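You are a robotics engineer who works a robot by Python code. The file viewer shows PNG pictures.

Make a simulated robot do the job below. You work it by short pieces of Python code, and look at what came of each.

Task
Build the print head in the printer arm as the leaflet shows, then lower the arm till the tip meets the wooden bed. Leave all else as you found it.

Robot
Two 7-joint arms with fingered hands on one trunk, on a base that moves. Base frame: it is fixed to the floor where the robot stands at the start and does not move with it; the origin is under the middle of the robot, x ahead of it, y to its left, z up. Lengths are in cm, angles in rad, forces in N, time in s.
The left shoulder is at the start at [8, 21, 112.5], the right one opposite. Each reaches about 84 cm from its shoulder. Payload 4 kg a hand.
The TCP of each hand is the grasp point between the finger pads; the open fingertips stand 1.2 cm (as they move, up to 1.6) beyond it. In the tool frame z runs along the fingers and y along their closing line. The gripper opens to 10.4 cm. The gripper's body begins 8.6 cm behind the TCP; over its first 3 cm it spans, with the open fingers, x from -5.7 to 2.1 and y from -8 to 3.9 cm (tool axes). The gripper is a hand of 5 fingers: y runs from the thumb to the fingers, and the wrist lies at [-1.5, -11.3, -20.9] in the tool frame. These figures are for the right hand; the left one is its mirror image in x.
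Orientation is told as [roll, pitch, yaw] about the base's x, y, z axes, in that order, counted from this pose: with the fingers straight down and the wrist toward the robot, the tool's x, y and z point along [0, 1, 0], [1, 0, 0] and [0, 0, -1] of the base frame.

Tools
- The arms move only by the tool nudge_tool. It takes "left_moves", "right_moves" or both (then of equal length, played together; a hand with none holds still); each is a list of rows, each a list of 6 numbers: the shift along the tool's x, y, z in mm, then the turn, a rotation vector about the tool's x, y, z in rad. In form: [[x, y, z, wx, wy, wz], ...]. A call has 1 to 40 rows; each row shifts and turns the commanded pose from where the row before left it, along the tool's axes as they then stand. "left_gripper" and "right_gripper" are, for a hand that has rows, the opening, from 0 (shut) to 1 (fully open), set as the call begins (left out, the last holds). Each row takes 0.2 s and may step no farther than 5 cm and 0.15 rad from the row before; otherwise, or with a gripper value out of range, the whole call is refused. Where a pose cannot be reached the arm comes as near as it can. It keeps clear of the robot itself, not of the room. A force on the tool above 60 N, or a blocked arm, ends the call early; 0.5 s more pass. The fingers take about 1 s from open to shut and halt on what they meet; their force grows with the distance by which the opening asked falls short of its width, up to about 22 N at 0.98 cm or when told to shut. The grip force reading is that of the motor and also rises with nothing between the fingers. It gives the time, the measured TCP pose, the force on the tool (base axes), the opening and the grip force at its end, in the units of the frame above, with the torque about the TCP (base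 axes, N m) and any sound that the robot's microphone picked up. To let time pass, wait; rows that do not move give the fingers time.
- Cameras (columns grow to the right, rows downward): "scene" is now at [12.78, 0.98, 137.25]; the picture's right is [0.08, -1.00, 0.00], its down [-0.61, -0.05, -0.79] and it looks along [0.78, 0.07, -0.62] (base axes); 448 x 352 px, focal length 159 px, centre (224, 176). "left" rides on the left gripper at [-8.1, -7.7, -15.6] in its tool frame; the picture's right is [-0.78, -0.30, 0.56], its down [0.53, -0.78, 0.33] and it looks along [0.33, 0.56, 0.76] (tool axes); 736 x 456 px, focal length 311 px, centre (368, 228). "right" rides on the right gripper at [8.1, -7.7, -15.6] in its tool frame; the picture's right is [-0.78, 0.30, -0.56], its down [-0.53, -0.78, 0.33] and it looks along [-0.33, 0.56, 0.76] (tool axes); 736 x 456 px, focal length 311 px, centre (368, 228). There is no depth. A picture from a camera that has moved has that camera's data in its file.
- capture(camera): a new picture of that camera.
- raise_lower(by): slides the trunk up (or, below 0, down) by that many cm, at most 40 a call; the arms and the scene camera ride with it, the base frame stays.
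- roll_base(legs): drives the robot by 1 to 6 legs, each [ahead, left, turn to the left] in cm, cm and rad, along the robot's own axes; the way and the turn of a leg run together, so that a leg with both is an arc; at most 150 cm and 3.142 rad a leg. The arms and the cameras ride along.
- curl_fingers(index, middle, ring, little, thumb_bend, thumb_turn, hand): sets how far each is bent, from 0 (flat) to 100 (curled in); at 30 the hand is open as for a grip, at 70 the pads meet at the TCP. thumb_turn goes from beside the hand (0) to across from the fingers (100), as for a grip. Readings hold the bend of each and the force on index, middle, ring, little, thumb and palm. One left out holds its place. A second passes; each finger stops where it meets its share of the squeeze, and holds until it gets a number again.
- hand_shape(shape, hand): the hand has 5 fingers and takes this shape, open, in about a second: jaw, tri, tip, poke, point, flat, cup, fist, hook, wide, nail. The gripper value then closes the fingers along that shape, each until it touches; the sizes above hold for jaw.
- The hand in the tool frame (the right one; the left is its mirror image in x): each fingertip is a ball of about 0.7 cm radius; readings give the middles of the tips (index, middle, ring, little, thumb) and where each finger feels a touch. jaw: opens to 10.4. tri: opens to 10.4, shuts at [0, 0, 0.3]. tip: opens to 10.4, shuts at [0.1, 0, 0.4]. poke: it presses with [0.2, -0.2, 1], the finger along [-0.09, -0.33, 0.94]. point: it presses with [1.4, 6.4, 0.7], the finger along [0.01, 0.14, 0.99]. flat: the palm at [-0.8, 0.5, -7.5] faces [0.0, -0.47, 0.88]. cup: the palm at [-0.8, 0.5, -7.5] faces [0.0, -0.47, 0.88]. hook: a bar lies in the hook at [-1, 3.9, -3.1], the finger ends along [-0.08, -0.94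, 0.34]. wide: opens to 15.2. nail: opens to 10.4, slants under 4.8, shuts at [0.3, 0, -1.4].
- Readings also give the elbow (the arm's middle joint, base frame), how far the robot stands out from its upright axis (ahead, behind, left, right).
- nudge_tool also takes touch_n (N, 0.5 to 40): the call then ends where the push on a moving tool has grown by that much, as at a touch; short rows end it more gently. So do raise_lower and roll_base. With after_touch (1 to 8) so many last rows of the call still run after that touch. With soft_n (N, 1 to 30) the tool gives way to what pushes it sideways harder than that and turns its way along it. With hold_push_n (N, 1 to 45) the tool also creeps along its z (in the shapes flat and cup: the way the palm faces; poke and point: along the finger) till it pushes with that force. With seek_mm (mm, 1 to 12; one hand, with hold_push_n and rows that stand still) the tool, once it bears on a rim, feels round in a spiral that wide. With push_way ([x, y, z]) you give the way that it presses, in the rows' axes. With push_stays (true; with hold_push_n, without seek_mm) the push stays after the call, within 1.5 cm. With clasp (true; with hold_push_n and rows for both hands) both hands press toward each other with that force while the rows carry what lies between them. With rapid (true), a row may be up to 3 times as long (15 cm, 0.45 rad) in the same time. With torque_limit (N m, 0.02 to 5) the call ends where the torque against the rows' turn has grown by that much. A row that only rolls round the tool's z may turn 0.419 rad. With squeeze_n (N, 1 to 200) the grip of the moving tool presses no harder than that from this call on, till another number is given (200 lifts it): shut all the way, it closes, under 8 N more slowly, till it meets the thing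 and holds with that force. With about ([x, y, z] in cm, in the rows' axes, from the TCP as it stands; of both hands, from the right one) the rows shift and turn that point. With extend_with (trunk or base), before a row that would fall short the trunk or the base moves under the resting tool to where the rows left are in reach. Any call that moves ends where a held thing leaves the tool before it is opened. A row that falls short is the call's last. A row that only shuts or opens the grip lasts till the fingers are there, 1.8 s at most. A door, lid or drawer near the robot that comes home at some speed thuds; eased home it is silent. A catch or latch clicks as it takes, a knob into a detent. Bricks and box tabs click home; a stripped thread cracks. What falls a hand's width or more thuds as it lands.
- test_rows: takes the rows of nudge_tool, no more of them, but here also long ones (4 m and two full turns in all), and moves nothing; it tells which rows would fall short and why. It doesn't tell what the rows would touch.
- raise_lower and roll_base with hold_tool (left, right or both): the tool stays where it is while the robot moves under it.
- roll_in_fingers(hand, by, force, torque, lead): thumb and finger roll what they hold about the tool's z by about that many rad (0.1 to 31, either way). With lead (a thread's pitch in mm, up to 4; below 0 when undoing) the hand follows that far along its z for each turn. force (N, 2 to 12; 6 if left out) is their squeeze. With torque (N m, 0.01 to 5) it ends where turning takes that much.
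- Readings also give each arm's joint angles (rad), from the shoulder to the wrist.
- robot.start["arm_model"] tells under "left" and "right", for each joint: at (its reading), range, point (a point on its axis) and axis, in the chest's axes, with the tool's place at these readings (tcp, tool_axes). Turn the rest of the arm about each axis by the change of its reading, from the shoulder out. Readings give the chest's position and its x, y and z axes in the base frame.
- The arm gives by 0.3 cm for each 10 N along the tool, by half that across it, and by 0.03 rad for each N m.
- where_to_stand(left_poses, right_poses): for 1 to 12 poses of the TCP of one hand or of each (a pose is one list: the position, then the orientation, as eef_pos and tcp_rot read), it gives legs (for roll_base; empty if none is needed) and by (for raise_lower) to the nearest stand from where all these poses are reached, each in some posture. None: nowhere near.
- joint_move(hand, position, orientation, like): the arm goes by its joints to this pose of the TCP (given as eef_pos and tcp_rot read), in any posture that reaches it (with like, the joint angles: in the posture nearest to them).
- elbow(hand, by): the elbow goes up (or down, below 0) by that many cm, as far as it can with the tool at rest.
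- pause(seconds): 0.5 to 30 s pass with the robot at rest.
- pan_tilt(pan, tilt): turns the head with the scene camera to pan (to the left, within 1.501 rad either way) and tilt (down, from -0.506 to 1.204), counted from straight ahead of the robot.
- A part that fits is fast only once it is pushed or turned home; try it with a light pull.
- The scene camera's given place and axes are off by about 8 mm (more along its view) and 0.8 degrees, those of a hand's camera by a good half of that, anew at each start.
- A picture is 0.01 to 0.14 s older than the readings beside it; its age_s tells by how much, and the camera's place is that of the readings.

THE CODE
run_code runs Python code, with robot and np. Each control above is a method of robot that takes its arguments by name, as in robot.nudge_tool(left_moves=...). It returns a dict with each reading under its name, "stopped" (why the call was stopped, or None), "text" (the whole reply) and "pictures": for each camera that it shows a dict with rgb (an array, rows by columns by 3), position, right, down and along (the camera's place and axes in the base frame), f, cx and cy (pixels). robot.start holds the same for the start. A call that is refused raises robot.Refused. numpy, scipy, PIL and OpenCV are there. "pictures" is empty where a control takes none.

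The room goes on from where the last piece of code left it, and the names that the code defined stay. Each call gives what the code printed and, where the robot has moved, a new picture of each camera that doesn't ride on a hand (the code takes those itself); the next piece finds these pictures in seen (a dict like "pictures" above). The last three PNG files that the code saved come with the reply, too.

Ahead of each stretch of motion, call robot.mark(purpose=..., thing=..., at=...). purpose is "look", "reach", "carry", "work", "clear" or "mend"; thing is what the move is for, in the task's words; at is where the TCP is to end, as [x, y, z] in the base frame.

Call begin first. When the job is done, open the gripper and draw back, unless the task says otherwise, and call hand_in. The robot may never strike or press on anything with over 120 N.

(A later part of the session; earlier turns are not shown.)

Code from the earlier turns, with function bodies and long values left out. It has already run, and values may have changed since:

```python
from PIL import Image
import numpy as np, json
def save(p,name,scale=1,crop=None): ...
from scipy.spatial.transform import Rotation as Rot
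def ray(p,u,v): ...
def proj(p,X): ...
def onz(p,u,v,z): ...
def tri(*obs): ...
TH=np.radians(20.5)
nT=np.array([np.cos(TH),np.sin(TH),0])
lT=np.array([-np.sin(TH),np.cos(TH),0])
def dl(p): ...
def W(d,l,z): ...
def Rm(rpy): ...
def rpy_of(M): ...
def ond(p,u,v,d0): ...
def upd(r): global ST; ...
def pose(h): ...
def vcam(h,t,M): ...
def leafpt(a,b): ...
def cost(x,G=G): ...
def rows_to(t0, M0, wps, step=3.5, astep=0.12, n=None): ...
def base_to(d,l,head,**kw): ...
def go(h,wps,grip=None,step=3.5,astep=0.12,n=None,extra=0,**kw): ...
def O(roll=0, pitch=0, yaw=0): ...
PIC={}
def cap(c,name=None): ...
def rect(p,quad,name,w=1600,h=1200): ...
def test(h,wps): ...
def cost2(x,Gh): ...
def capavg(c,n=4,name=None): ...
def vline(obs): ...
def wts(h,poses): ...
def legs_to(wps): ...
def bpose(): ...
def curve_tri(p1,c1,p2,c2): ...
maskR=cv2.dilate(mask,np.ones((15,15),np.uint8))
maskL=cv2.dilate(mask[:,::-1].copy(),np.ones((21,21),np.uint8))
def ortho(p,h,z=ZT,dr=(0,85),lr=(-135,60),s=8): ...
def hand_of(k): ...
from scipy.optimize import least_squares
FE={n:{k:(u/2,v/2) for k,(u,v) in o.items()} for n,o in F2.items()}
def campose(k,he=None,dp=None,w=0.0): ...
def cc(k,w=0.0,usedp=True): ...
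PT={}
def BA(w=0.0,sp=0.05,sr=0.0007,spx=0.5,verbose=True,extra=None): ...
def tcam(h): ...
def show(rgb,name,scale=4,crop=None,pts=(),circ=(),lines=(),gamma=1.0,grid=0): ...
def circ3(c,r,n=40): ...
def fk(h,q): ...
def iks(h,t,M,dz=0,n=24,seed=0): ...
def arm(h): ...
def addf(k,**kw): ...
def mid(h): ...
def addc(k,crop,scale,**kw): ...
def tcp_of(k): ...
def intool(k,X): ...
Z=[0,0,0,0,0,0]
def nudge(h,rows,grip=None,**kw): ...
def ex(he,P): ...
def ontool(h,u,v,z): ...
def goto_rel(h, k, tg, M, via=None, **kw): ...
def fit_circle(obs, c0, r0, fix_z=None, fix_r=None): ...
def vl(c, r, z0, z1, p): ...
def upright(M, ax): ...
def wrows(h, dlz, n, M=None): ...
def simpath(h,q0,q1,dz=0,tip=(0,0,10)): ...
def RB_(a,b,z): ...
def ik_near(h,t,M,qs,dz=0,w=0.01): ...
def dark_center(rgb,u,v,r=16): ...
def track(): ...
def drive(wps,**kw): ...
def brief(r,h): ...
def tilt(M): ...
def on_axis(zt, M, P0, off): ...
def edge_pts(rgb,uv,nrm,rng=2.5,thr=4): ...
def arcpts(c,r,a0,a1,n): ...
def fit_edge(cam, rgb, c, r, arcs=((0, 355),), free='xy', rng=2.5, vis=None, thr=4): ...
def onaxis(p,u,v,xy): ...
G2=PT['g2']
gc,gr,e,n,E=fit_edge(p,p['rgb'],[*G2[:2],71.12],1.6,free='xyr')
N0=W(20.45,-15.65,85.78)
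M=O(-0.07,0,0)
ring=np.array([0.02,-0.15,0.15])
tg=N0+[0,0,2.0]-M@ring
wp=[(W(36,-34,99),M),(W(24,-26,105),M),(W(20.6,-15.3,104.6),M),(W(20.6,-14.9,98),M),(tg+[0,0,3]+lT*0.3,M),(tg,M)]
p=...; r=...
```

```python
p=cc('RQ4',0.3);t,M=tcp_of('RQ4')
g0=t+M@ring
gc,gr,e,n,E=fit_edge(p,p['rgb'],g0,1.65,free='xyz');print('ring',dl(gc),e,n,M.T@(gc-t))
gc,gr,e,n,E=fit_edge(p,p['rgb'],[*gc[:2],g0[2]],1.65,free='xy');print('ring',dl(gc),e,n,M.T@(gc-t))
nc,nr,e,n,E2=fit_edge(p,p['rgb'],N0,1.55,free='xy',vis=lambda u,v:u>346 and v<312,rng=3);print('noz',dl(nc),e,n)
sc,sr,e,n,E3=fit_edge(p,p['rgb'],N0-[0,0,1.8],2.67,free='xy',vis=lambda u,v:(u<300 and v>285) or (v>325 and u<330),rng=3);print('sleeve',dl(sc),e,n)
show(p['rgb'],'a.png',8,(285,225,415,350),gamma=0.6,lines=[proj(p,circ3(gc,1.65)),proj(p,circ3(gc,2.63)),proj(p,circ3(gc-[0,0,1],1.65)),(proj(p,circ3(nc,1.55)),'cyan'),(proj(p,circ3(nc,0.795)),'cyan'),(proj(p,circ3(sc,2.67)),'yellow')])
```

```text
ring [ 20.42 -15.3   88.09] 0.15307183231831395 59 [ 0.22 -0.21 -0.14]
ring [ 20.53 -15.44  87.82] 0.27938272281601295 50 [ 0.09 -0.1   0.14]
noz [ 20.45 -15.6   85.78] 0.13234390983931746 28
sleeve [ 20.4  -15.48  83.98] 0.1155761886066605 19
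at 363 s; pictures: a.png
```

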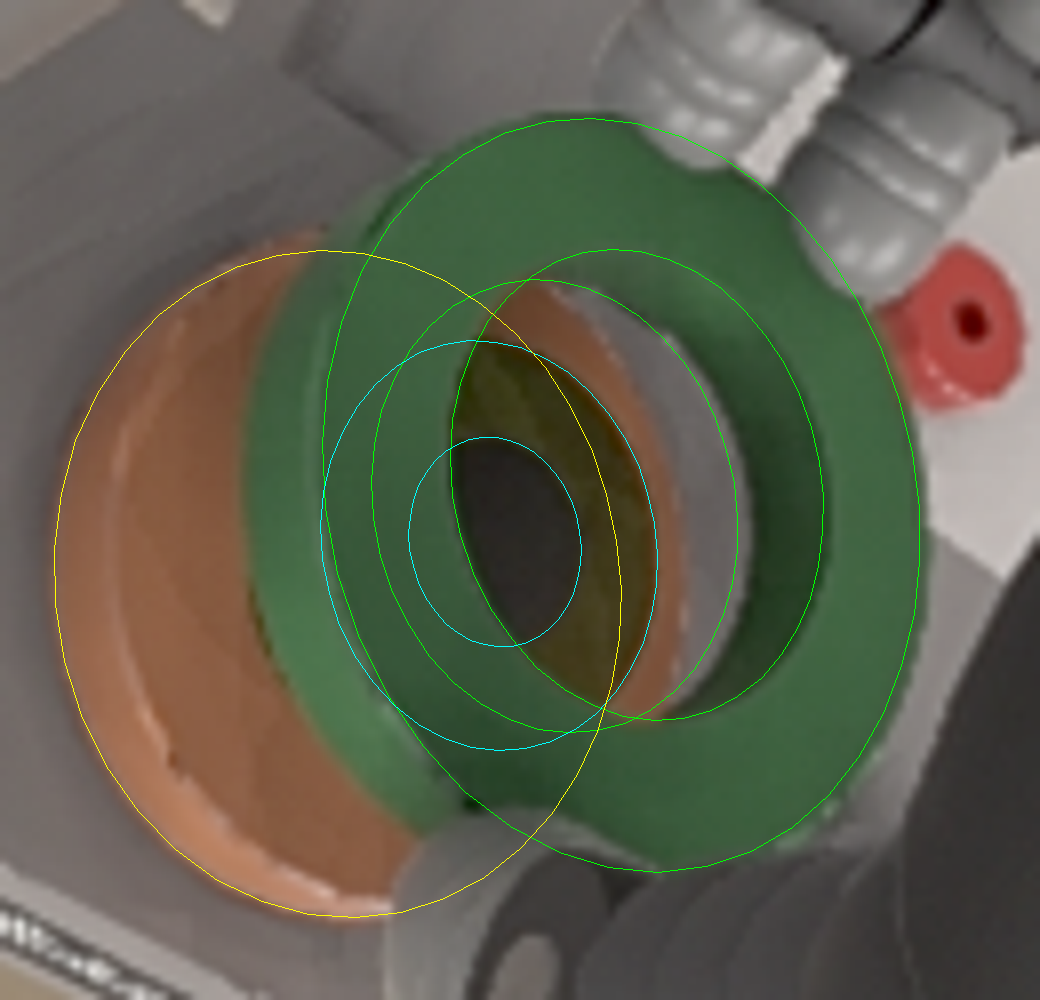

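```python
r=nudge('right',wrows('right',[-0.08,-0.1,-0.5],1)+wrows('right',[0,0,-1.8],8),touch_n=3);arm('right')
p=capavg('right',2,'RQ5');show(p['rgb'],'a.png',5,(250,190,450,380),gamma=0.7)
```

```text
right stop: stopped in row 9 (right hand): the force on the tool changed by as muc | dlz [ 20.5  -15.71  85.98] rot [-0.07, -0.003, -0.003] F [1.2, 1.3, 2.4] M [0.02, -0.02, -0.04] open 4.58 grip 8.0 t 366.0
   right_touch : [[0.75, 2.38, 0.45], [-0.71, 2.29, 0.29], None, None, [0.11, -2.8, 0.31]]
  q [-0.721, 0.279, 0.344, 1.602, -0.51, -1.351, 0.567] elbow [-14.71 -31.7   96.21] chest z 125.61 tips [[0.92, 2.8, 0.46], [-0.95, 2.81, 0.42], [-2.5, -0.4, -6.54], [-3.75, -0.58, -7.02], [-0.01, -3.46, 0.28]] ff [4.9, 4.0, 0.0, 0.0, 7.2, 0.1]
at 366 s; pictures: scene, a.png
```

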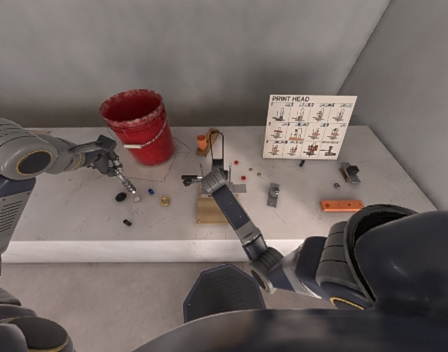

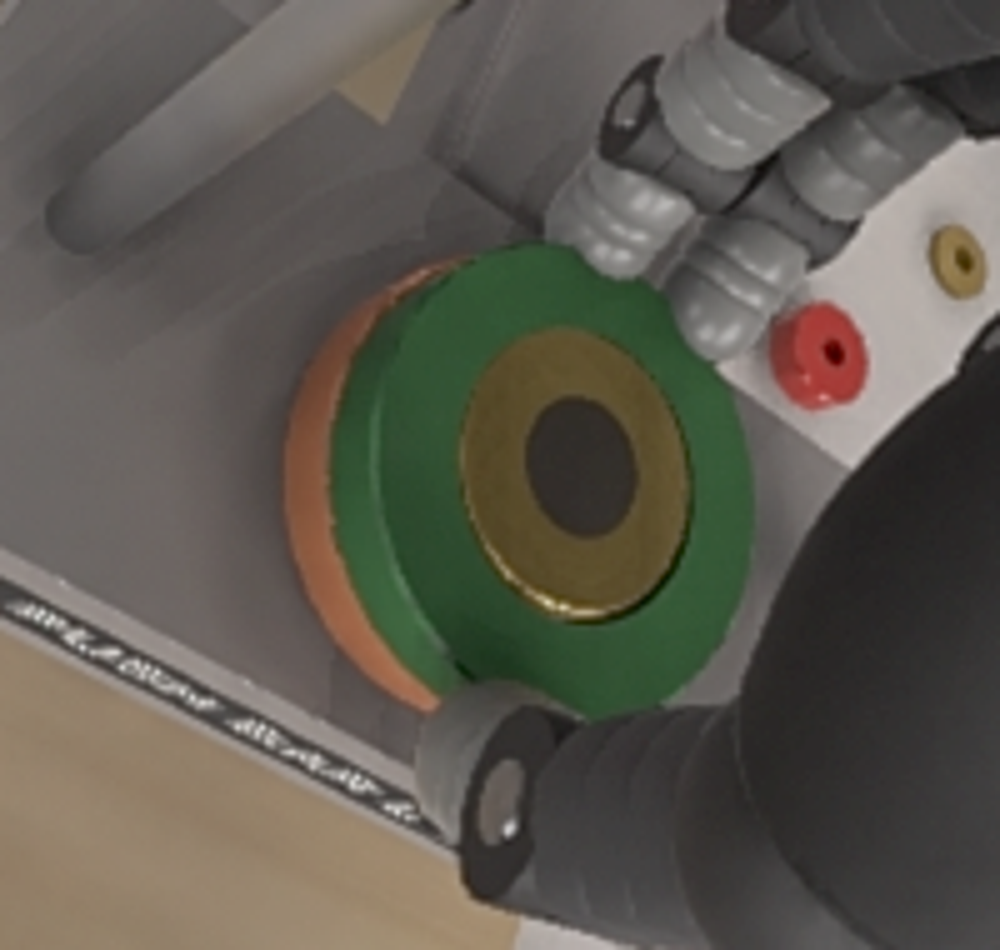

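```python
def OH(yaw,roll=0,pitch=0):
    # heading in the bench frame, with a lean about the hand's own axes
    return Rot.from_euler('z',TH+yaw).as_matrix()@Rm([roll,pitch,0])
robot.mark(purpose='clear',thing='green ring',at=list(W(20.5,-15,104)))
r=nudge('right',[[0,0,-0.5,0,0,0],Z],grip=0.6)
B=PT['btop'];dv=dl(PT['bhF'])-dl(PT['bhN']);psi=np.arctan2(dv[1],dv[0])+np.pi/2;print(psi)
M0=pose('right')[1];M=OH(psi,-0.08)
robot.mark(purpose='reach',thing='grey barrel plate',at=list(B-[0,0,2]))
r=go('right',[(W(20.5,-15.4,89),M0),(W(20.5,-14.8,94),M0)],step=3)
cap('right','RQ6');show(PIC['RQ6']['rgb'],'a.png',5,(220,220,420,380),gamma=0.7)
wp=[(W(20.6,-15.0,104.3),M0),(W(22,-26,104.5),OH(0.25,-0.07)),(W(23.5,-39,96),OH(0.8,-0.08)),(B+[0,0,5],M)]
r=test('right',wp+[(B-[0,0,2],M)])
if 'every row' in r['text']:
    r=go('right',wp,step=4);arm('right')
    p=capavg('right',2,'RH1');save(p,'r.png',2)
```

```text
right stop:  | dlz [ 20.55 -15.69  85.94] rot [-0.071, -0.003, -0.003] F [0.3, 0.4, 0.2] M [-0.01, -0.04, -0.01] open 6.2 grip 0.1 t 367.5
1.247366069981452
right stop:  | dlz [ 20.57 -15.05  94.03] rot [-0.071, -0.003, -0.003] F [-0.4, -0.2, 0.3] M [-0.02, -0.03, -0.01] open 6.2 grip 0.0 t 369.5
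every row is in reach
right fingertips at the last pose, as now bent (base frame): [[82.8, -14.3, 73.7], [84.6, -14.2, 73.9], [85.9, -18.6, 80.0], [87.0, -18.7, 80.7], [84.0, -22.0, 73.9]]
right stop:  | dlz [ 24.1  -46.23  81.34] rot [-0.074, -0.001, 1.253] F [-0.2, -0.1, -0.4] M [-0.02, -0.01, 0.03] open 6.21 grip 0.1 t 373.9
  q [0.377, 0.555, 0.586, 1.134, 0.344, -1.745, -1.868] elbow [ -3.28 -38.27  99.25] chest z 125.62 tips [[0.84, 3.79, 0.39], [-0.94, 3.88, 0.43], [-2.48, -0.73, -5.64], [-3.53, -0.78, -6.16], [0.04, -3.97, 0.24]] ff [0.1, 0.0, 0.0, 0.1, 0.0, 0.0]
at 374 s; pictures: scene, a.png, r.png
```

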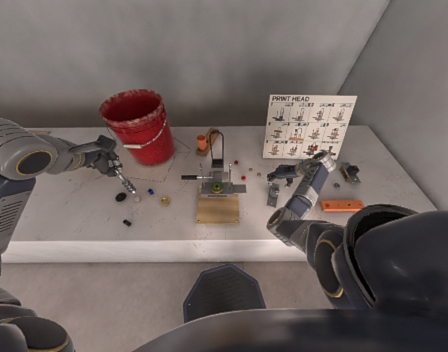

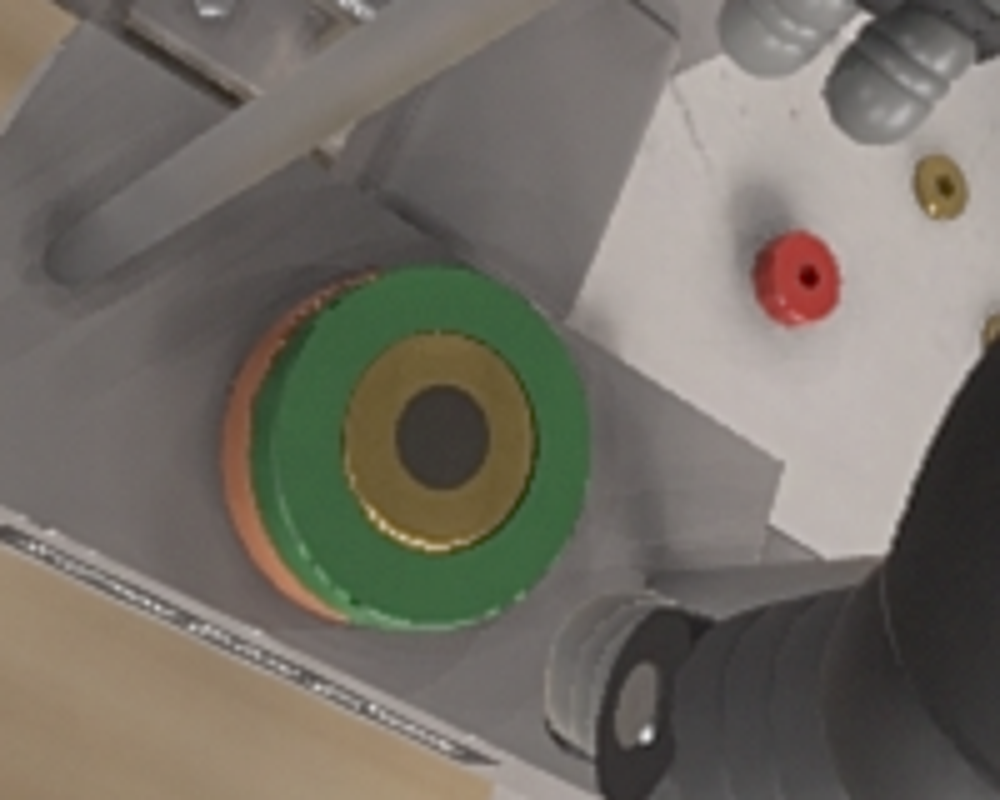

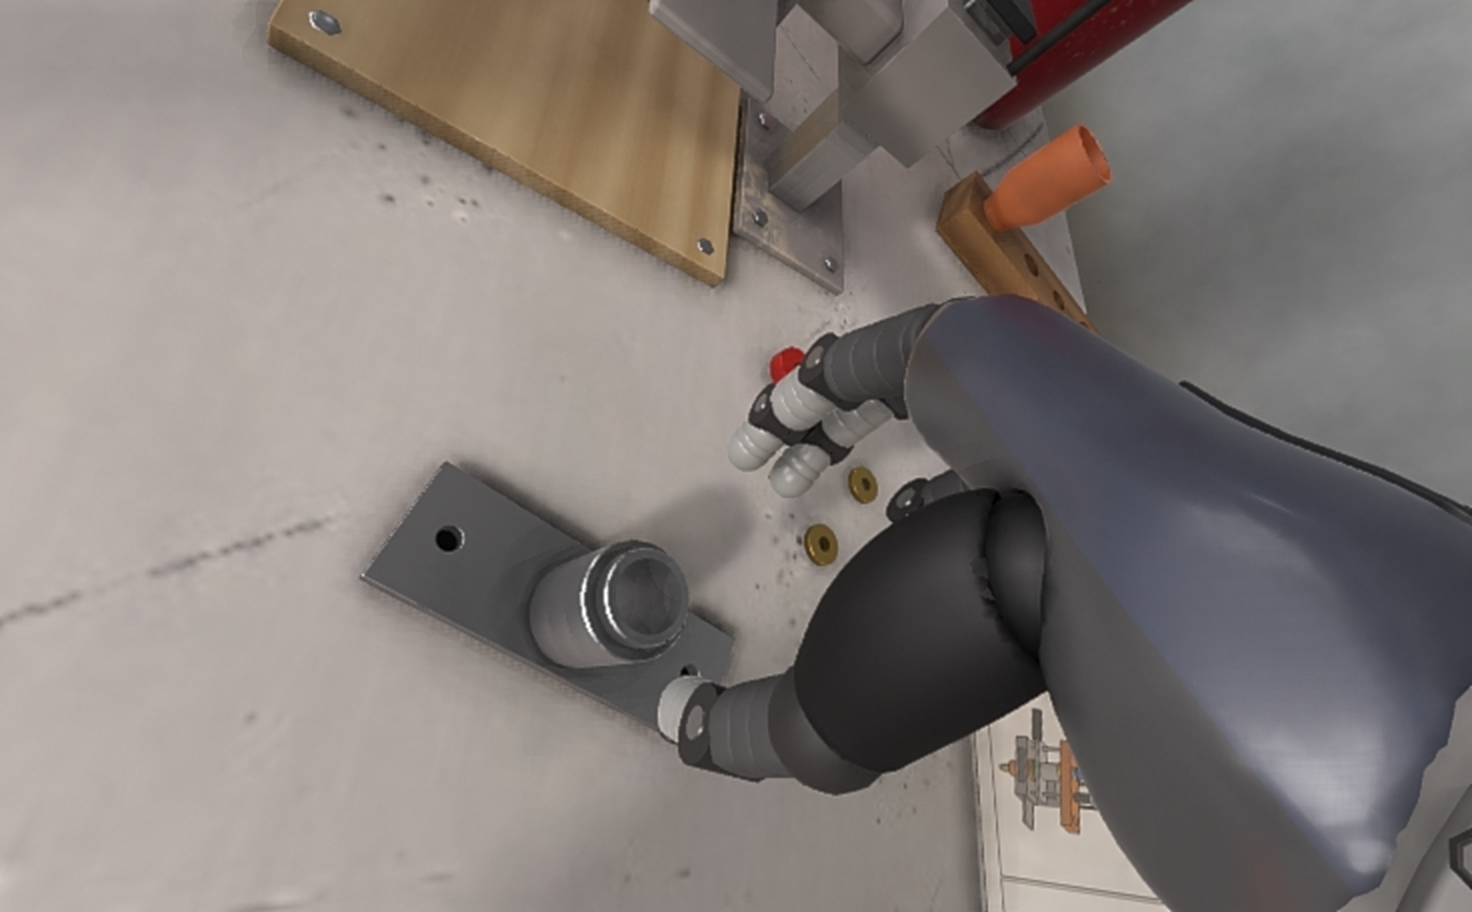

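```python
addf('RH1',bhN=(450,538),btop=(648,596),bFR=(324,22),bBR=(705,246),cBR=(830,264),hop=(1093,157),w1b=(865,484),w2b=(824,544),pc1=(446,461),pc2=(362,575),pc3=(734,634))
addf('RC',pc1=(370,643),pc2=(319,593),pc3=(484,473))
for k in ('pc1','pc2','pc3'): FE[k].pop('RC')
BA(0.3,extra=ex,verbose=False)
p=cc('RH1',0.3);B=PT['btop'];print(dl(B),dl(PT['bhN']),dl(PT['bhF']))
ZP=PT['bhN'][2]
for k in ('pc1','pc2','pc3'): print(k,dl(onz(p,*FE[k]['RH1'],ZP)))
hc,hr,e,n,E=fit_edge(p,p['rgb'],PT['bhN'],0.5,free='xyr');print('hole',dl(hc),hr,e)
L_=[proj(p,circ3(B,1.15)),proj(p,circ3(B,1.5)),proj(p,circ3(B-[0,0,0.9],1.9)),proj(p,circ3([*B[:2],ZP],1.9)),proj(p,circ3(hc,hr)),proj(p,circ3(PT['bhF'],hr))]
show(p['rgb'],'a.png',7,(175,222,380,370),gamma=0.6,lines=L_)
```

```text
cost 196.9 rms 0.358 n 315
[ 24.02 -46.44  76.33] [ 18.56 -44.56  70.99] [ 29.55 -48.24  70.98]
pc1 [ 17.75 -41.73  70.99]
pc2 [ 16.16 -46.39  70.99]
pc3 [ 31.9  -46.21  70.99]
hole [ 18.54 -44.6   70.99] 0.4541539143214975 0.13077005640769407
at 374 s; pictures: a.png
```

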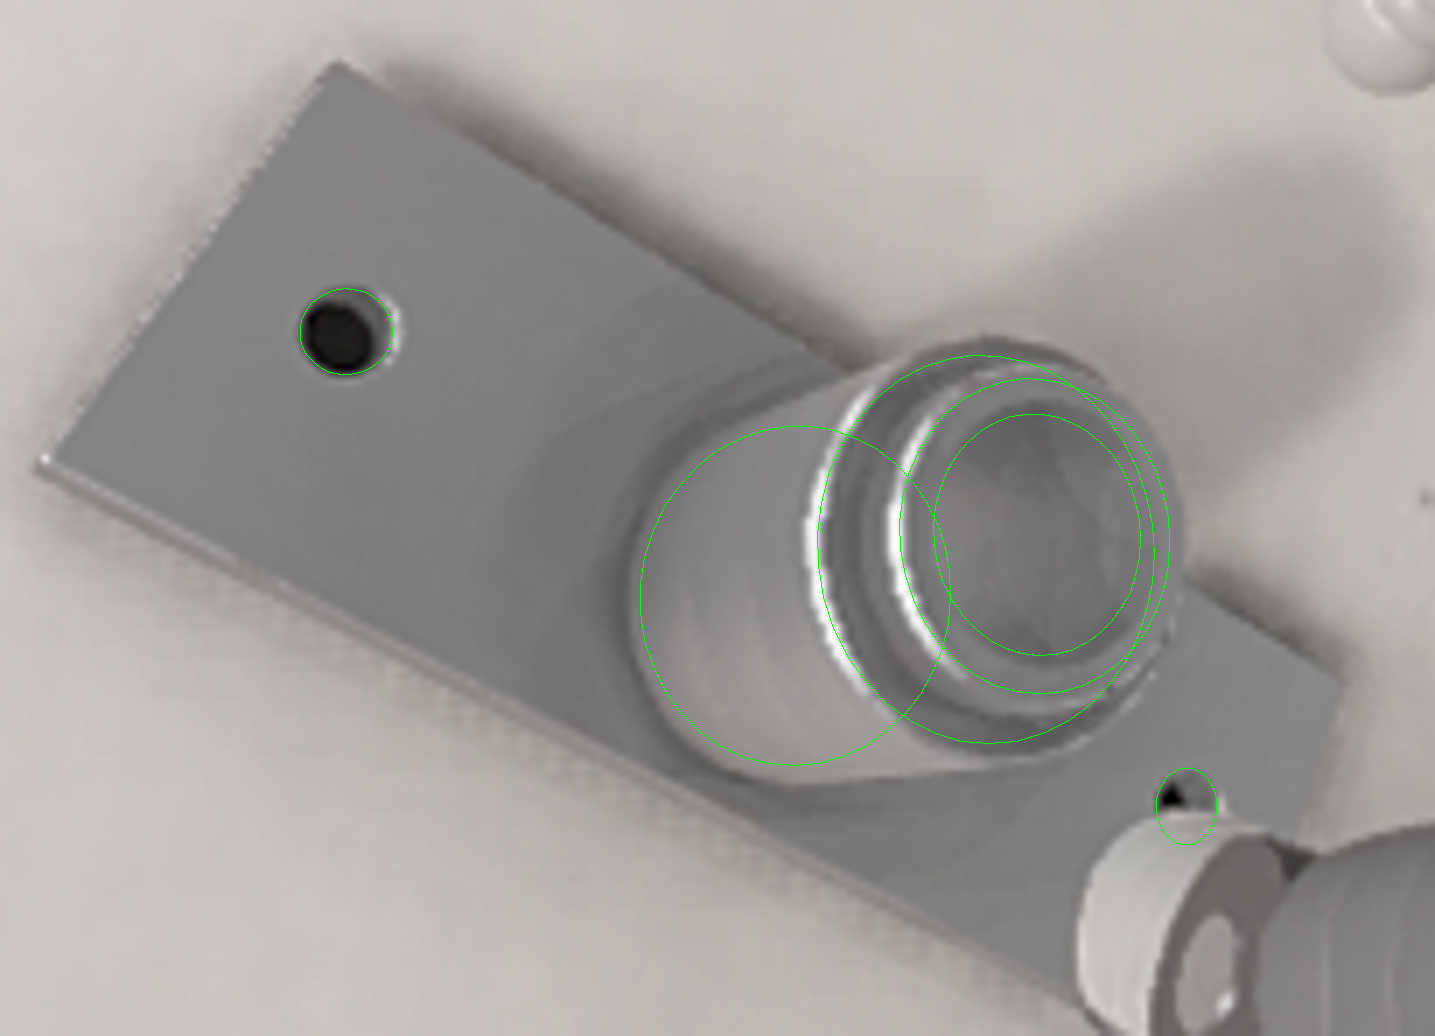

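```python
M=OH(psi,-0.08);C=np.array([*B[:2],74.2]);tg=C-M@np.array([0.02,-0.12,0.36])
r=goto_rel('right','RH1',tg,M,via=[(tg+[0,0,3.5],M)],step=1.8,grip=0.56);arm('right')
cap('right','RH2');q=intool('RH2',C);print(q)
robot.mark(purpose='carry',thing='grey barrel plate',at=list(W(20.5,-15.65,90)))
if np.linalg.norm(q[:2]-[0.02,-0.12])>0.15: r=nudge('right',[[(q[0]-0.02)*10,(q[1]+0.12)*10,0,0,0,0]])
r=nudge('right',[Z,Z],grip=0,squeeze_n=15);arm('right')
p=capavg('right',2,'RH3');show(p['rgb'],'b.png',4,(190,170,460,400),gamma=0.7)
r=nudge('right',wrows('right',[0,0,2.4],3));arm('right')
p=capavg('right',3,'RH4');show(p['rgb'],'a.png',4,(190,170,460,400),gamma=0.7)
```

```text
right stop:  | dlz [ 24.14 -46.39  74.45] rot [-0.079, -0.002, 1.244] F [-0.4, -0.1, 0.0] M [0.02, -0.01, 0.01] open 5.79 grip 0.1 t 375.2
  q [0.421, 0.539, 0.583, 0.92, 0.347, -1.548, -1.976] elbow [ -3.79 -38.87  99.25] chest z 125.63 tips [[0.91, 3.64, 0.39], [-0.9, 3.73, 0.35], [-2.53, -0.66, -5.46], [-3.65, -0.84, -6.13], [0.01, -3.64, 0.33]] ff [0.0, 0.1, 0.0, 0.0, 0.0, 0.0]
[ 0.08 -0.13  0.2 ]
right stop:  | dlz [ 24.12 -46.38  74.48] rot [-0.082, -0.001, 1.243] F [-0.6, 0.3, -0.4] M [0.01, 0.02, 0.0] open 3.24 grip 14.4 t 377.3
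   right_mean force : [-0.1, -0.09, -0.01]
   right_touch : [[0.79, 1.72, 0.4], [-0.79, 1.7, 0.38], None, None, [-0.04, -2.21, 0.3]]
  q [0.419, 0.538, 0.583, 0.922, 0.347, -1.548, -1.976] elbow [ -3.79 -38.87  99.25] chest z 125.63 tips [[0.9, 2.09, 0.35], [-0.95, 2.15, 0.41], [-2.53, -0.68, -6.22], [-3.59, -0.71, -6.8], [0.0, -2.77, 0.33]] ff [6.8, 6.4, 0.0, 0.0, 14.3, 0.1]
right stop:  | dlz [ 24.12 -46.16  76.79] rot [-0.082, -0.001, 1.243] F [-0.2, 0.3, -2.3] M [-0.01, 0.02, 0.0] open 3.19 grip 15.0 t 378.3
   right_touch : [[0.8, 1.72, 0.42], [-0.8, 1.73, 0.35], None, None, [0.0, -2.23, 0.32]]
  q [0.405, 0.536, 0.578, 1.002, 0.354, -1.613, -1.936] elbow [ -3.51 -38.32  99.37] chest z 125.62 tips [[0.9, 2.09, 0.35], [-0.95, 2.15, 0.41], [-2.5, -0.44, -6.5], [-3.65, -0.6, -7.16], [0.0, -2.77, 0.33]] ff [6.7, 6.4, 0.1, 0.0, 13.7, 0.0]
at 378 s; pictures: scene, b.png, a.png
```

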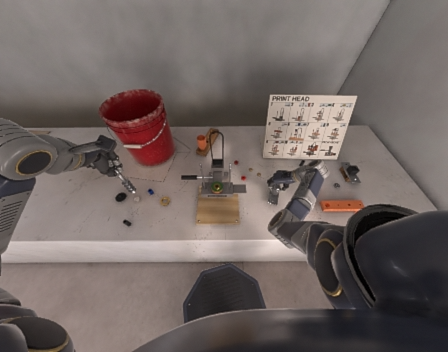

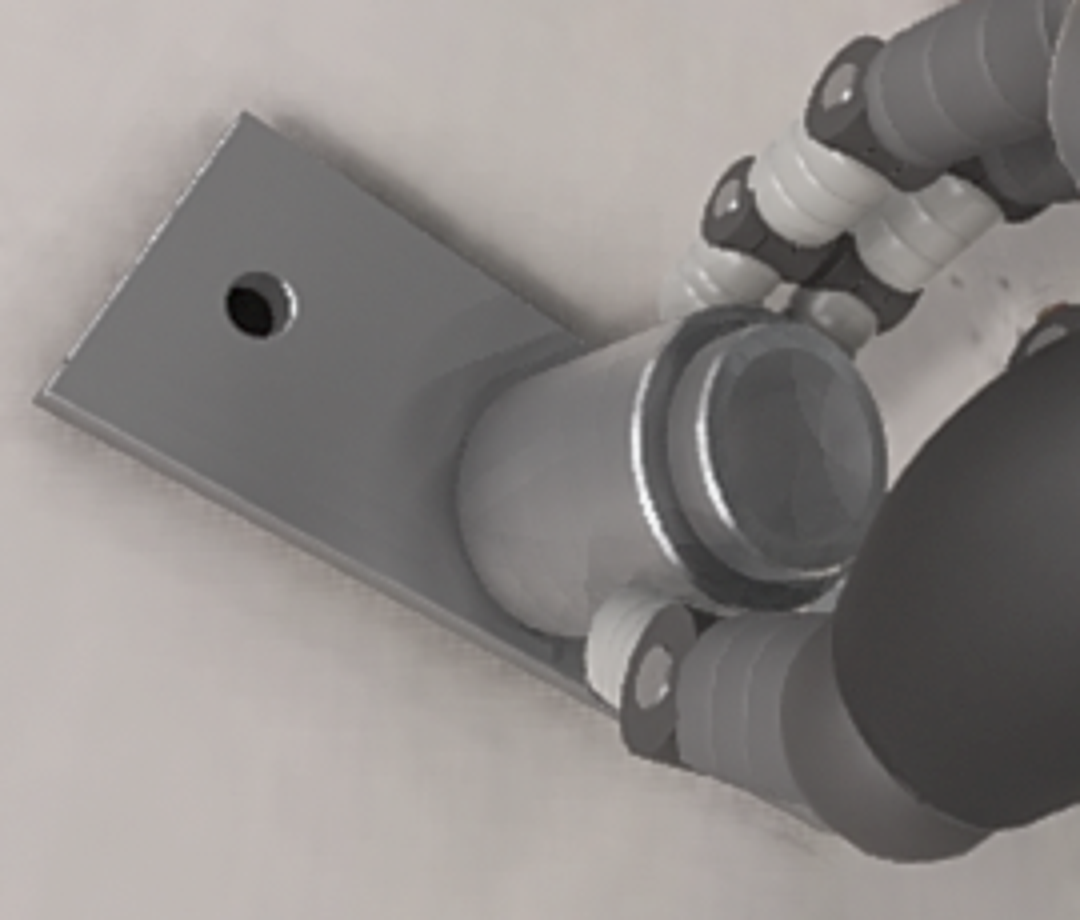

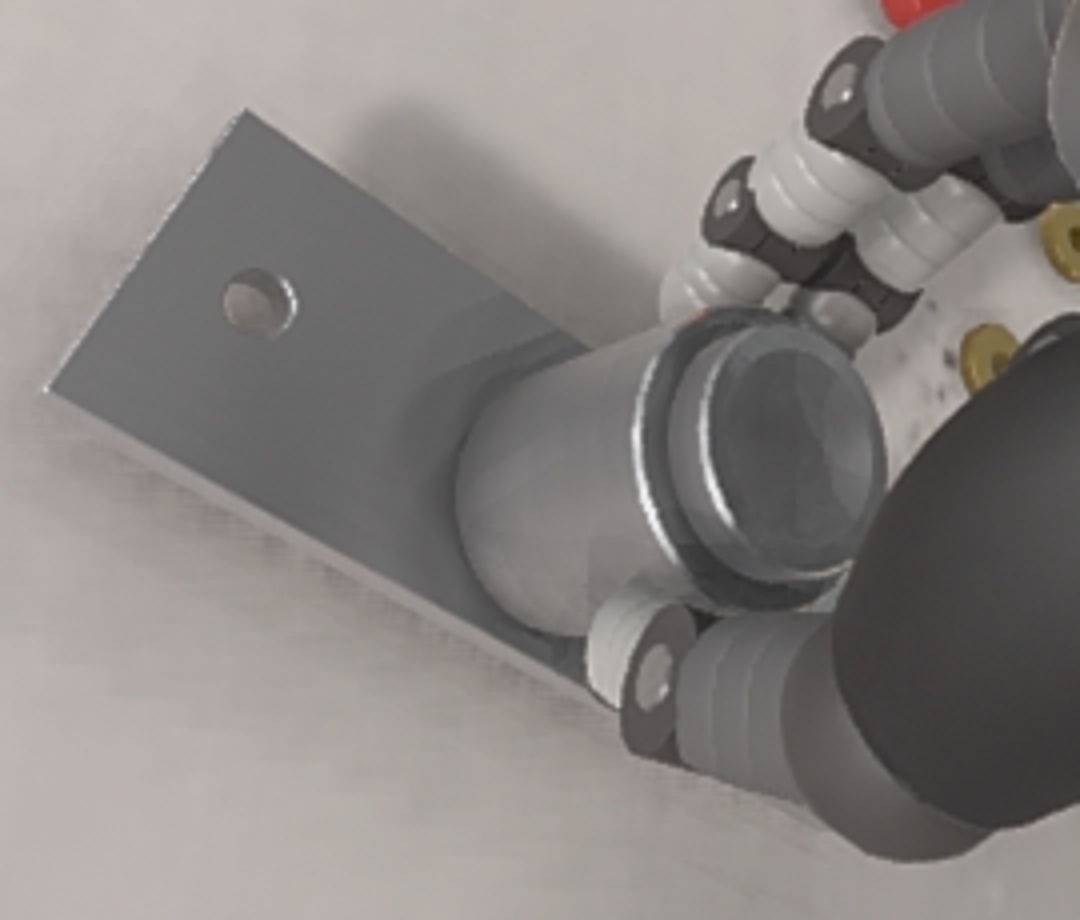

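```python
def seg(a,b,n=20): a,b=np.array(a,float),np.array(b,float);X=a+np.linspace(0,1,n)[:,None]*(b-a);return X,np.tile((b-a)/np.linalg.norm(b-a),(n,1))
def arc(c,r,a0=0,a1=355,n=None):
    a=np.radians(np.linspace(a0,a1,n or max(4,int(abs(a1-a0)/8))));return np.asarray(c,float)+r*np.c_[np.cos(a),np.sin(a),0*a],np.c_[-np.sin(a),np.cos(a),0*a]
def fit_model(views,curves,t,Rr,free='xyw',rng=3,thr=4,its=3):
    # views: (cam,rgb,vis); curves in the model frame; free of x,y,z and turns u,v,w about the model's axes
    X=np.vstack([c[0] for c in curves]);T=np.vstack([c[1] for c in curves]);idx=['xyzuvw'.index(k) for k in free]
    for it in range(its):
        data=[]
        for cam,rgb,vis in views:
            uv=proj(cam,X@Rr.T+t);d=proj(cam,(X+0.01*T)@Rr.T+t)-uv;d/=np.linalg.norm(d,axis=1,keepdims=True);N=np.c_[d[:,1],-d[:,0]]
            E,w=edge_pts(rgb,uv,N,rng if it==0 else 1.5,thr);ok=(w>0)&np.array([3<q[0]<733 and 3<q[1]<453 and (vis is None or bool(vis(*q))) for q in uv]);data.append((cam,E,N,ok))
        def app(y):
            z=np.zeros(6);z[idx]=y;return t+Rr@z[:3],Rr@Rot.from_rotvec(z[3:]).as_matrix()
        def f(y):
            a,B_=app(y);return np.concatenate([((proj(cam,X@B_.T+a)-E)*N).sum(1)[ok] for cam,E,N,ok in data])
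        s=least_squares(f,np.zeros(len(idx)),loss='cauchy',f_scale=0.3,x_scale='jac');t,Rr=app(s.x)
    sd=0.3*np.sqrt(np.diag(np.linalg.pinv(s.jac.T@s.jac)))
    return t,Rr,round(float(np.median(np.abs(s.fun))),2),len(s.fun),sd.round(3).tolist()
def mlines(cam,curves,t,Rr,col='lime'): return [(proj(cam,c[0]@Rr.T+t),col) for c in curves]
def Rz(a): return Rot.from_euler('z',a).as_matrix()
def yaw_of(Rr): return np.arctan2(Rr[1,0],Rr[0,0])-TH
# plate model: x across the plate (hand's y), y along it (hand's x), origin on the top face's middle
PL=[seg((2.46,7.42,0),(2.46,2.2,0)),seg((-2.46,7.42,0),(-2.46,-1,0),30),seg((-2.46,7.42,0),(2.46,7.42,0)),arc((0,5.8,0),0.47,n=24),arc((0,0,0),2.08,50,190)]
p=cc('RH3',0.3)
t0=np.array([*B[:2],ZP])
t1,R1,e,n,sd=fit_model([(p,p['rgb'],None)],PL,t0,Rz(TH+psi),'xyw');print(dl(t1),yaw_of(R1),psi,e,n,sd)
tt,Mt=tcp_of('RH3');PLt,PLR=Mt.T@(t1-tt),Mt.T@R1;print(PLt,PLR)
show(p['rgb'],'a.png',6,(190,190,420,370),gamma=0.7,lines=mlines(p,PL+[arc((0,0,5.35),1.25,0,360),arc((0,0,4.45),2.08,0,360)],t1,R1))
def fit_rod(keys,xy0,r=0.4,z0=86,z1=99,verbose=True):
    out=[]
    for k in keys:
        p=cc(k,0.3);xy=np.array(xy0,float);m=maskL if k[0]=='L' else maskR
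        v=(xy-p['position'])*[1,1,0];v/=np.linalg.norm(v);n=np.array([-v[1],v[0],0]);offs=[]
        for s in (1,-1):
            X,T=seg([*(xy+s*r*n)[:2],z0],[*(xy+s*r*n)[:2],z1],40);uv=proj(p,X);d=proj(p,X+0.01*n)-uv;dT=proj(p,X+0.01*T)-uv;dT/=np.linalg.norm(dT,axis=1,keepdims=True);N=np.c_[dT[:,1],-dT[:,0]];g=(d*N).sum(1)/0.01
            E,w=edge_pts(p['rgb'],uv,N,2.5);ok=(w>0)&np.array([3<q[0]<733 and 3<q[1]<453 for q in uv])
            offs.append(np.median((((E-uv)*N).sum(1)/g)[ok]) if ok.sum()>5 else np.nan)
        o=np.mean(offs);out.append((n,o))
        if verbose: print('  ',k,'n',np.round([n@nT,n@lT],2),'off',round(o,3),'r',round(r+(offs[0]-offs[1])/2,3))
    A=np.array([n[:2] for n,o in out if np.isfinite(o)]);b=np.array([o for n,o in out if np.isfinite(o)])
    s=np.linalg.solve(A.T@A+0.02*np.eye(2),A.T@b);return np.array(xy0)+[*s,0]
RL=fit_rod(['RP1','RP2','RP5','RQ4','RQ6','LP0','LP1','LA','L','R'],W(20.5,-9.83,0));print(dl(RL))
RR=fit_rod(['RP1','RP0','LP0','R','RN1'],W(20.5,-21.45,0));print(dl(RR))
print([dl(PT[k]) for k in ('bFL','bFR','bBL','bBR','hole')])
```

```text
[ 23.97 -46.53  70.99] 1.246250016347457 1.247366069981452 0.24 107 [0.006, 0.004, 0.001]
[ 0.34 -0.24  3.43] [[ 0.    1.   -0.08]
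 [ 1.   -0.    0.  ]
 [ 0.   -0.08 -1.  ]]
   RP1 n [-0.07  1.  ] off -0.04 r 0.392
   RP2 n [0.4  0.92] off -0.0 r 0.408
   RP5 n [0.46 0.89] off 0.027 r 0.408
   RQ4 n [0.37 0.93] off 0.09 r 0.407
   RQ6 n [0.42 0.91] off -0.034 r 0.404
   LP0 n [0.38 0.92] off 0.071 r 0.407
   LP1 n [0.38 0.92] off 0.061 r 0.402
   LA n [0.51 0.86] off 0.065 r 0.41
   L n [0.7  0.71] off 0.023 r 0.399
   R n [-0.2   0.98] off nan r nan
[20.58 -9.83  0.  ]
   RP1 n [0.42 0.91] off 0.005 r 0.385
   RP0 n [-0.06  1.  ] off -0.003 r 0.381
   LP0 n [0.62 0.79] off 0.069 r 0.383
   R n [0.17 0.99] off 0.033 r 0.39
   RN1 n [ 0.24 -0.97] off 0.005 r 0.414
[ 20.57 -21.44   0.  ]
[array([ 9.03, -6.11, 71.46]), array([  8.96, -25.12,  71.38]), array([27.93, -6.16, 71.48]), array([ 27.94, -25.26,  71.45]), array([ 20.46, -15.64,  83.98])]
at 378 s; pictures: a.png
```

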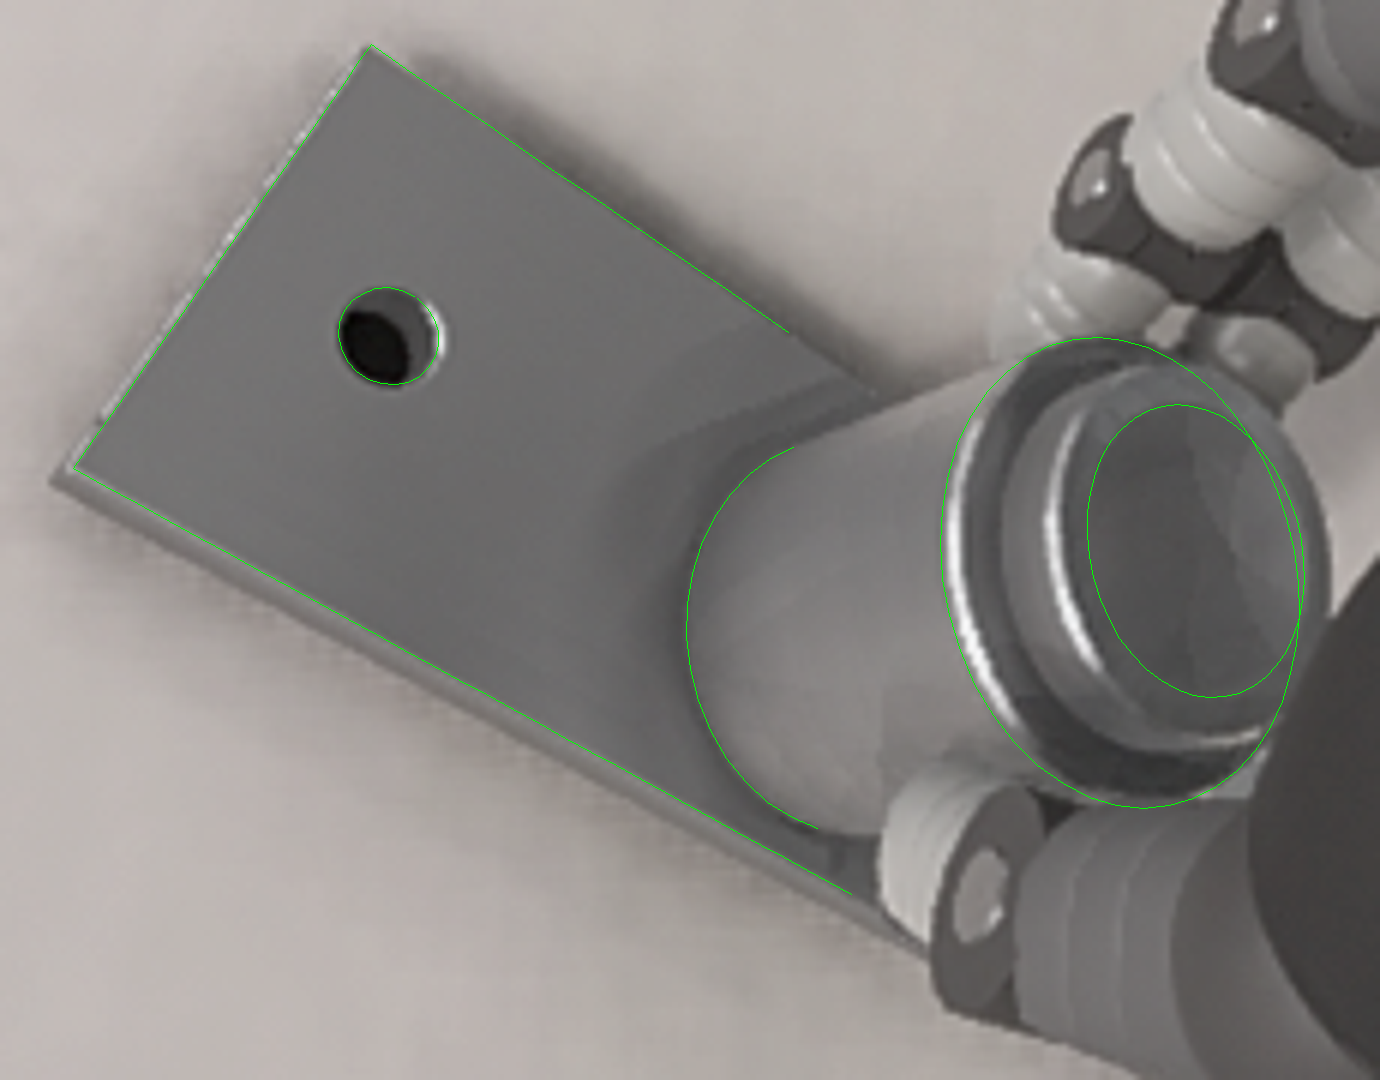

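```python
CEN=W(20.50,-15.63,0);PY=-0.002
def hold_pose(Pt,PR,pos,Rw):
    M=Rw@PR.T;return pos-M@Pt,M
tg,M=hold_pose(PLt,PLR,CEN+[0,0,103.35],Rz(TH+PY));print(dl(tg),rpy_of(M)-[0,0,TH])
wp=[(W(23.5,-45,90),OH(0.95,-0.08)),(W(22,-37,106.5),OH(0.35,-0.08)),(tg+[0,0,1.2]-lT*8,M),(tg+[0,0,0.8],M),(tg,M)]
r=test('right',wp)
if 'every row' in r['text']:
    r=go('right',wp,step=3.5);arm('right')
    p=capavg('right',3,'RH5');save(p,'r.png',2)
    p=capavg('left',3,'LH5');save(p,'l.png',2)
```

```text
[ 20.74 -15.69 106.79] [-0.08 -0.   -0.  ]
every row is in reach
right fingertips at the last pose, as now bent (base frame): [[71.6, 10.9, 106.3], [72.2, 9.2, 106.5], [70.1, 7.3, 113.5], [70.4, 6.2, 114.2], [67.3, 8.3, 106.5]]
right stop:  | dlz [ 20.76 -15.86 106.62] rot [-0.087, 0.001, -0.001] F [-0.8, -0.4, -3.2] M [0.01, -0.02, 0.0] open 3.12 grip 15.2 t 383.0
   right_touch : [[0.78, 1.71, 0.41], [-0.69, 1.77, 0.42], None, None, [0.06, -2.31, 0.27]]
  q [-0.75, 0.777, 0.4, 1.789, -0.731, -1.859, 0.143] elbow [ -7.53 -20.28 102.89] chest z 125.64 tips [[0.9, 2.09, 0.35], [-0.77, 2.16, 0.36], [-2.54, -0.38, -6.55], [-3.65, -0.6, -7.16], [0.16, -2.79, 0.33]] ff [7.8, 7.7, 0.0, 0.1, 14.5, 0.0]
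at 383 s; pictures: scene, r.png, l.png
```

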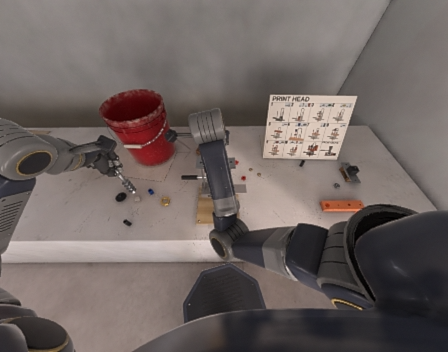

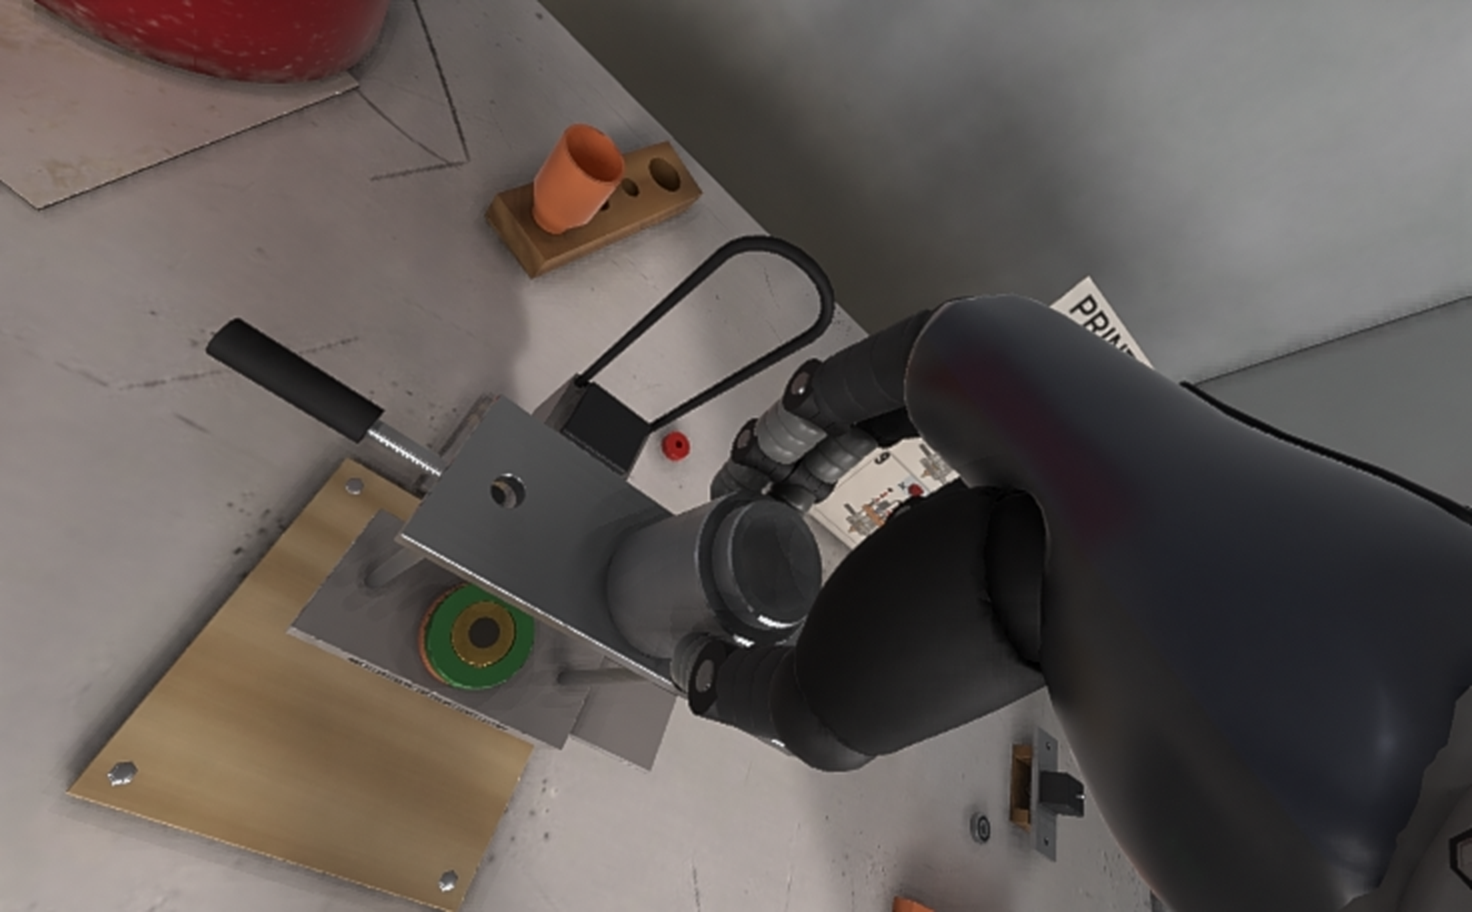

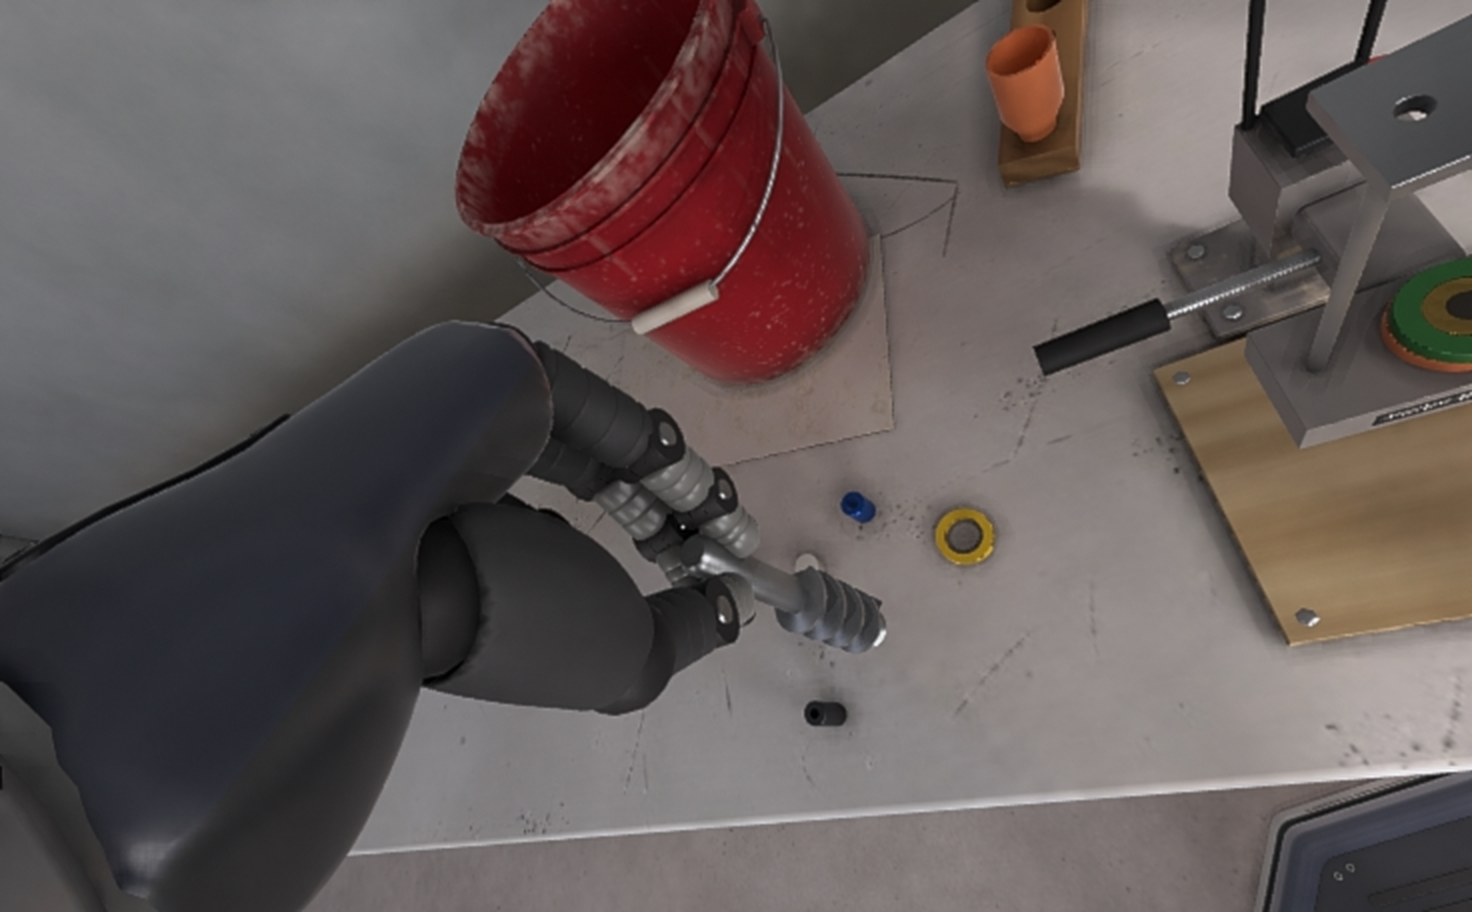

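```python
addf('RH5',bFL=(122,773),bBL=(354,486),bFR=(448,881),hop=(594,153),lTL=(1088,277),red1=(679,444),bear=(983,828),mshaft=(1080,797),mhF=(1048,746),mhN=(1047,842),ntop=(484,633))
addf('LH5',bFL=(1308,617),bBL=(1182,378),cBL=(1195,251),cFL=(1233,312),armFL=(1302,447),hop=(1021,51),yel=(965,536),blue=(852,503),sp1=(814,713))
addf('RP5',ntop=(674,614));addc('RQ6',(220,220),5,ntop=(443,437),red2=(808,276),w1b=(945,187))
BA(0.3,extra=ex,verbose=False);print(dl(PT['ntop']))
pr,pl=cc('RH5',0.3),cc('LH5',0.3)
tt,Mt=tcp_of('RH5');t1,R1=tt+Mt@PLt,Mt@PLR;print('pred',dl(t1),yaw_of(R1))
t2,R2,e,n,sd=fit_model([(pr,pr['rgb'],None),(pl,pl['rgb'],None)],PL[:4],t1,R1,'xyzuvw',rng=4);print(dl(t2),yaw_of(R2),R2[2],e,n,sd)
t3,R3,e,n,sd=fit_model([(pr,pr['rgb'],None)],PL+[arc((0,0,4.45),2.08,60,200)],t1,R1,'xyzuvw',rng=4);print(dl(t3),yaw_of(R3),R3[2],e,n,sd)
for t_,R_ in ((t2,R2),(t3,R3)): print([dl(t_+R_@np.array([0,s*5.8,-0.85])) for s in(1,-1)])
print(dl(fit_rod(['RH5','LH5'],RL,z0=85,z1=92)))
rod=[arc(W(20.52,-9.82,101.93),0.4,0,360),arc(W(20.52,-21.43,101.93),0.4,0,360)]
im=Image.new('RGB',(1700,900))
im.paste(show(pr['rgb'],None,8,(180,190,290,300),gamma=0.7,lines=mlines(pr,PL,t2,R2)+mlines(pr,rod,np.zeros(3),np.eye(3),'red')),(0,0))
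im.paste(show(pl['rgb'],None,8,(636,10,736,120),gamma=0.7,lines=mlines(pl,PL,t2,R2)+mlines(pl,rod,np.zeros(3),np.eye(3),'red')),(900,0));im.save('a.png')
```

```text
cost 214.3 rms 0.358 n 339
[ 20.43 -15.67  85.71]
pred [ 20.5  -15.79 103.16] 0.002767001729788332
[ 20.54 -15.71 103.06] 9.125022624828505e-05 [-0.01 -0.    1.  ] 0.21 121 [0.026, 0.008, 0.081, 0.014, 0.005, 0.004]
[ 20.47 -15.69 103.22] 0.004011531434089166 [-0.04  0.01  1.  ] 0.17 103 [0.012, 0.008, 0.031, 0.004, 0.002, 0.002]
[array([ 20.53,  -9.91, 102.2 ]), array([ 20.53, -21.51, 102.23])]
[array([ 20.42,  -9.88, 102.44]), array([ 20.46, -21.48, 102.3 ])]
   RH5 n [0.36 0.93] off -0.047 r 0.413
   LH5 n [0.61 0.8 ] off 0.003 r 0.407
[20.67 -9.91  0.  ]
at 383 s; pictures: a.png
```

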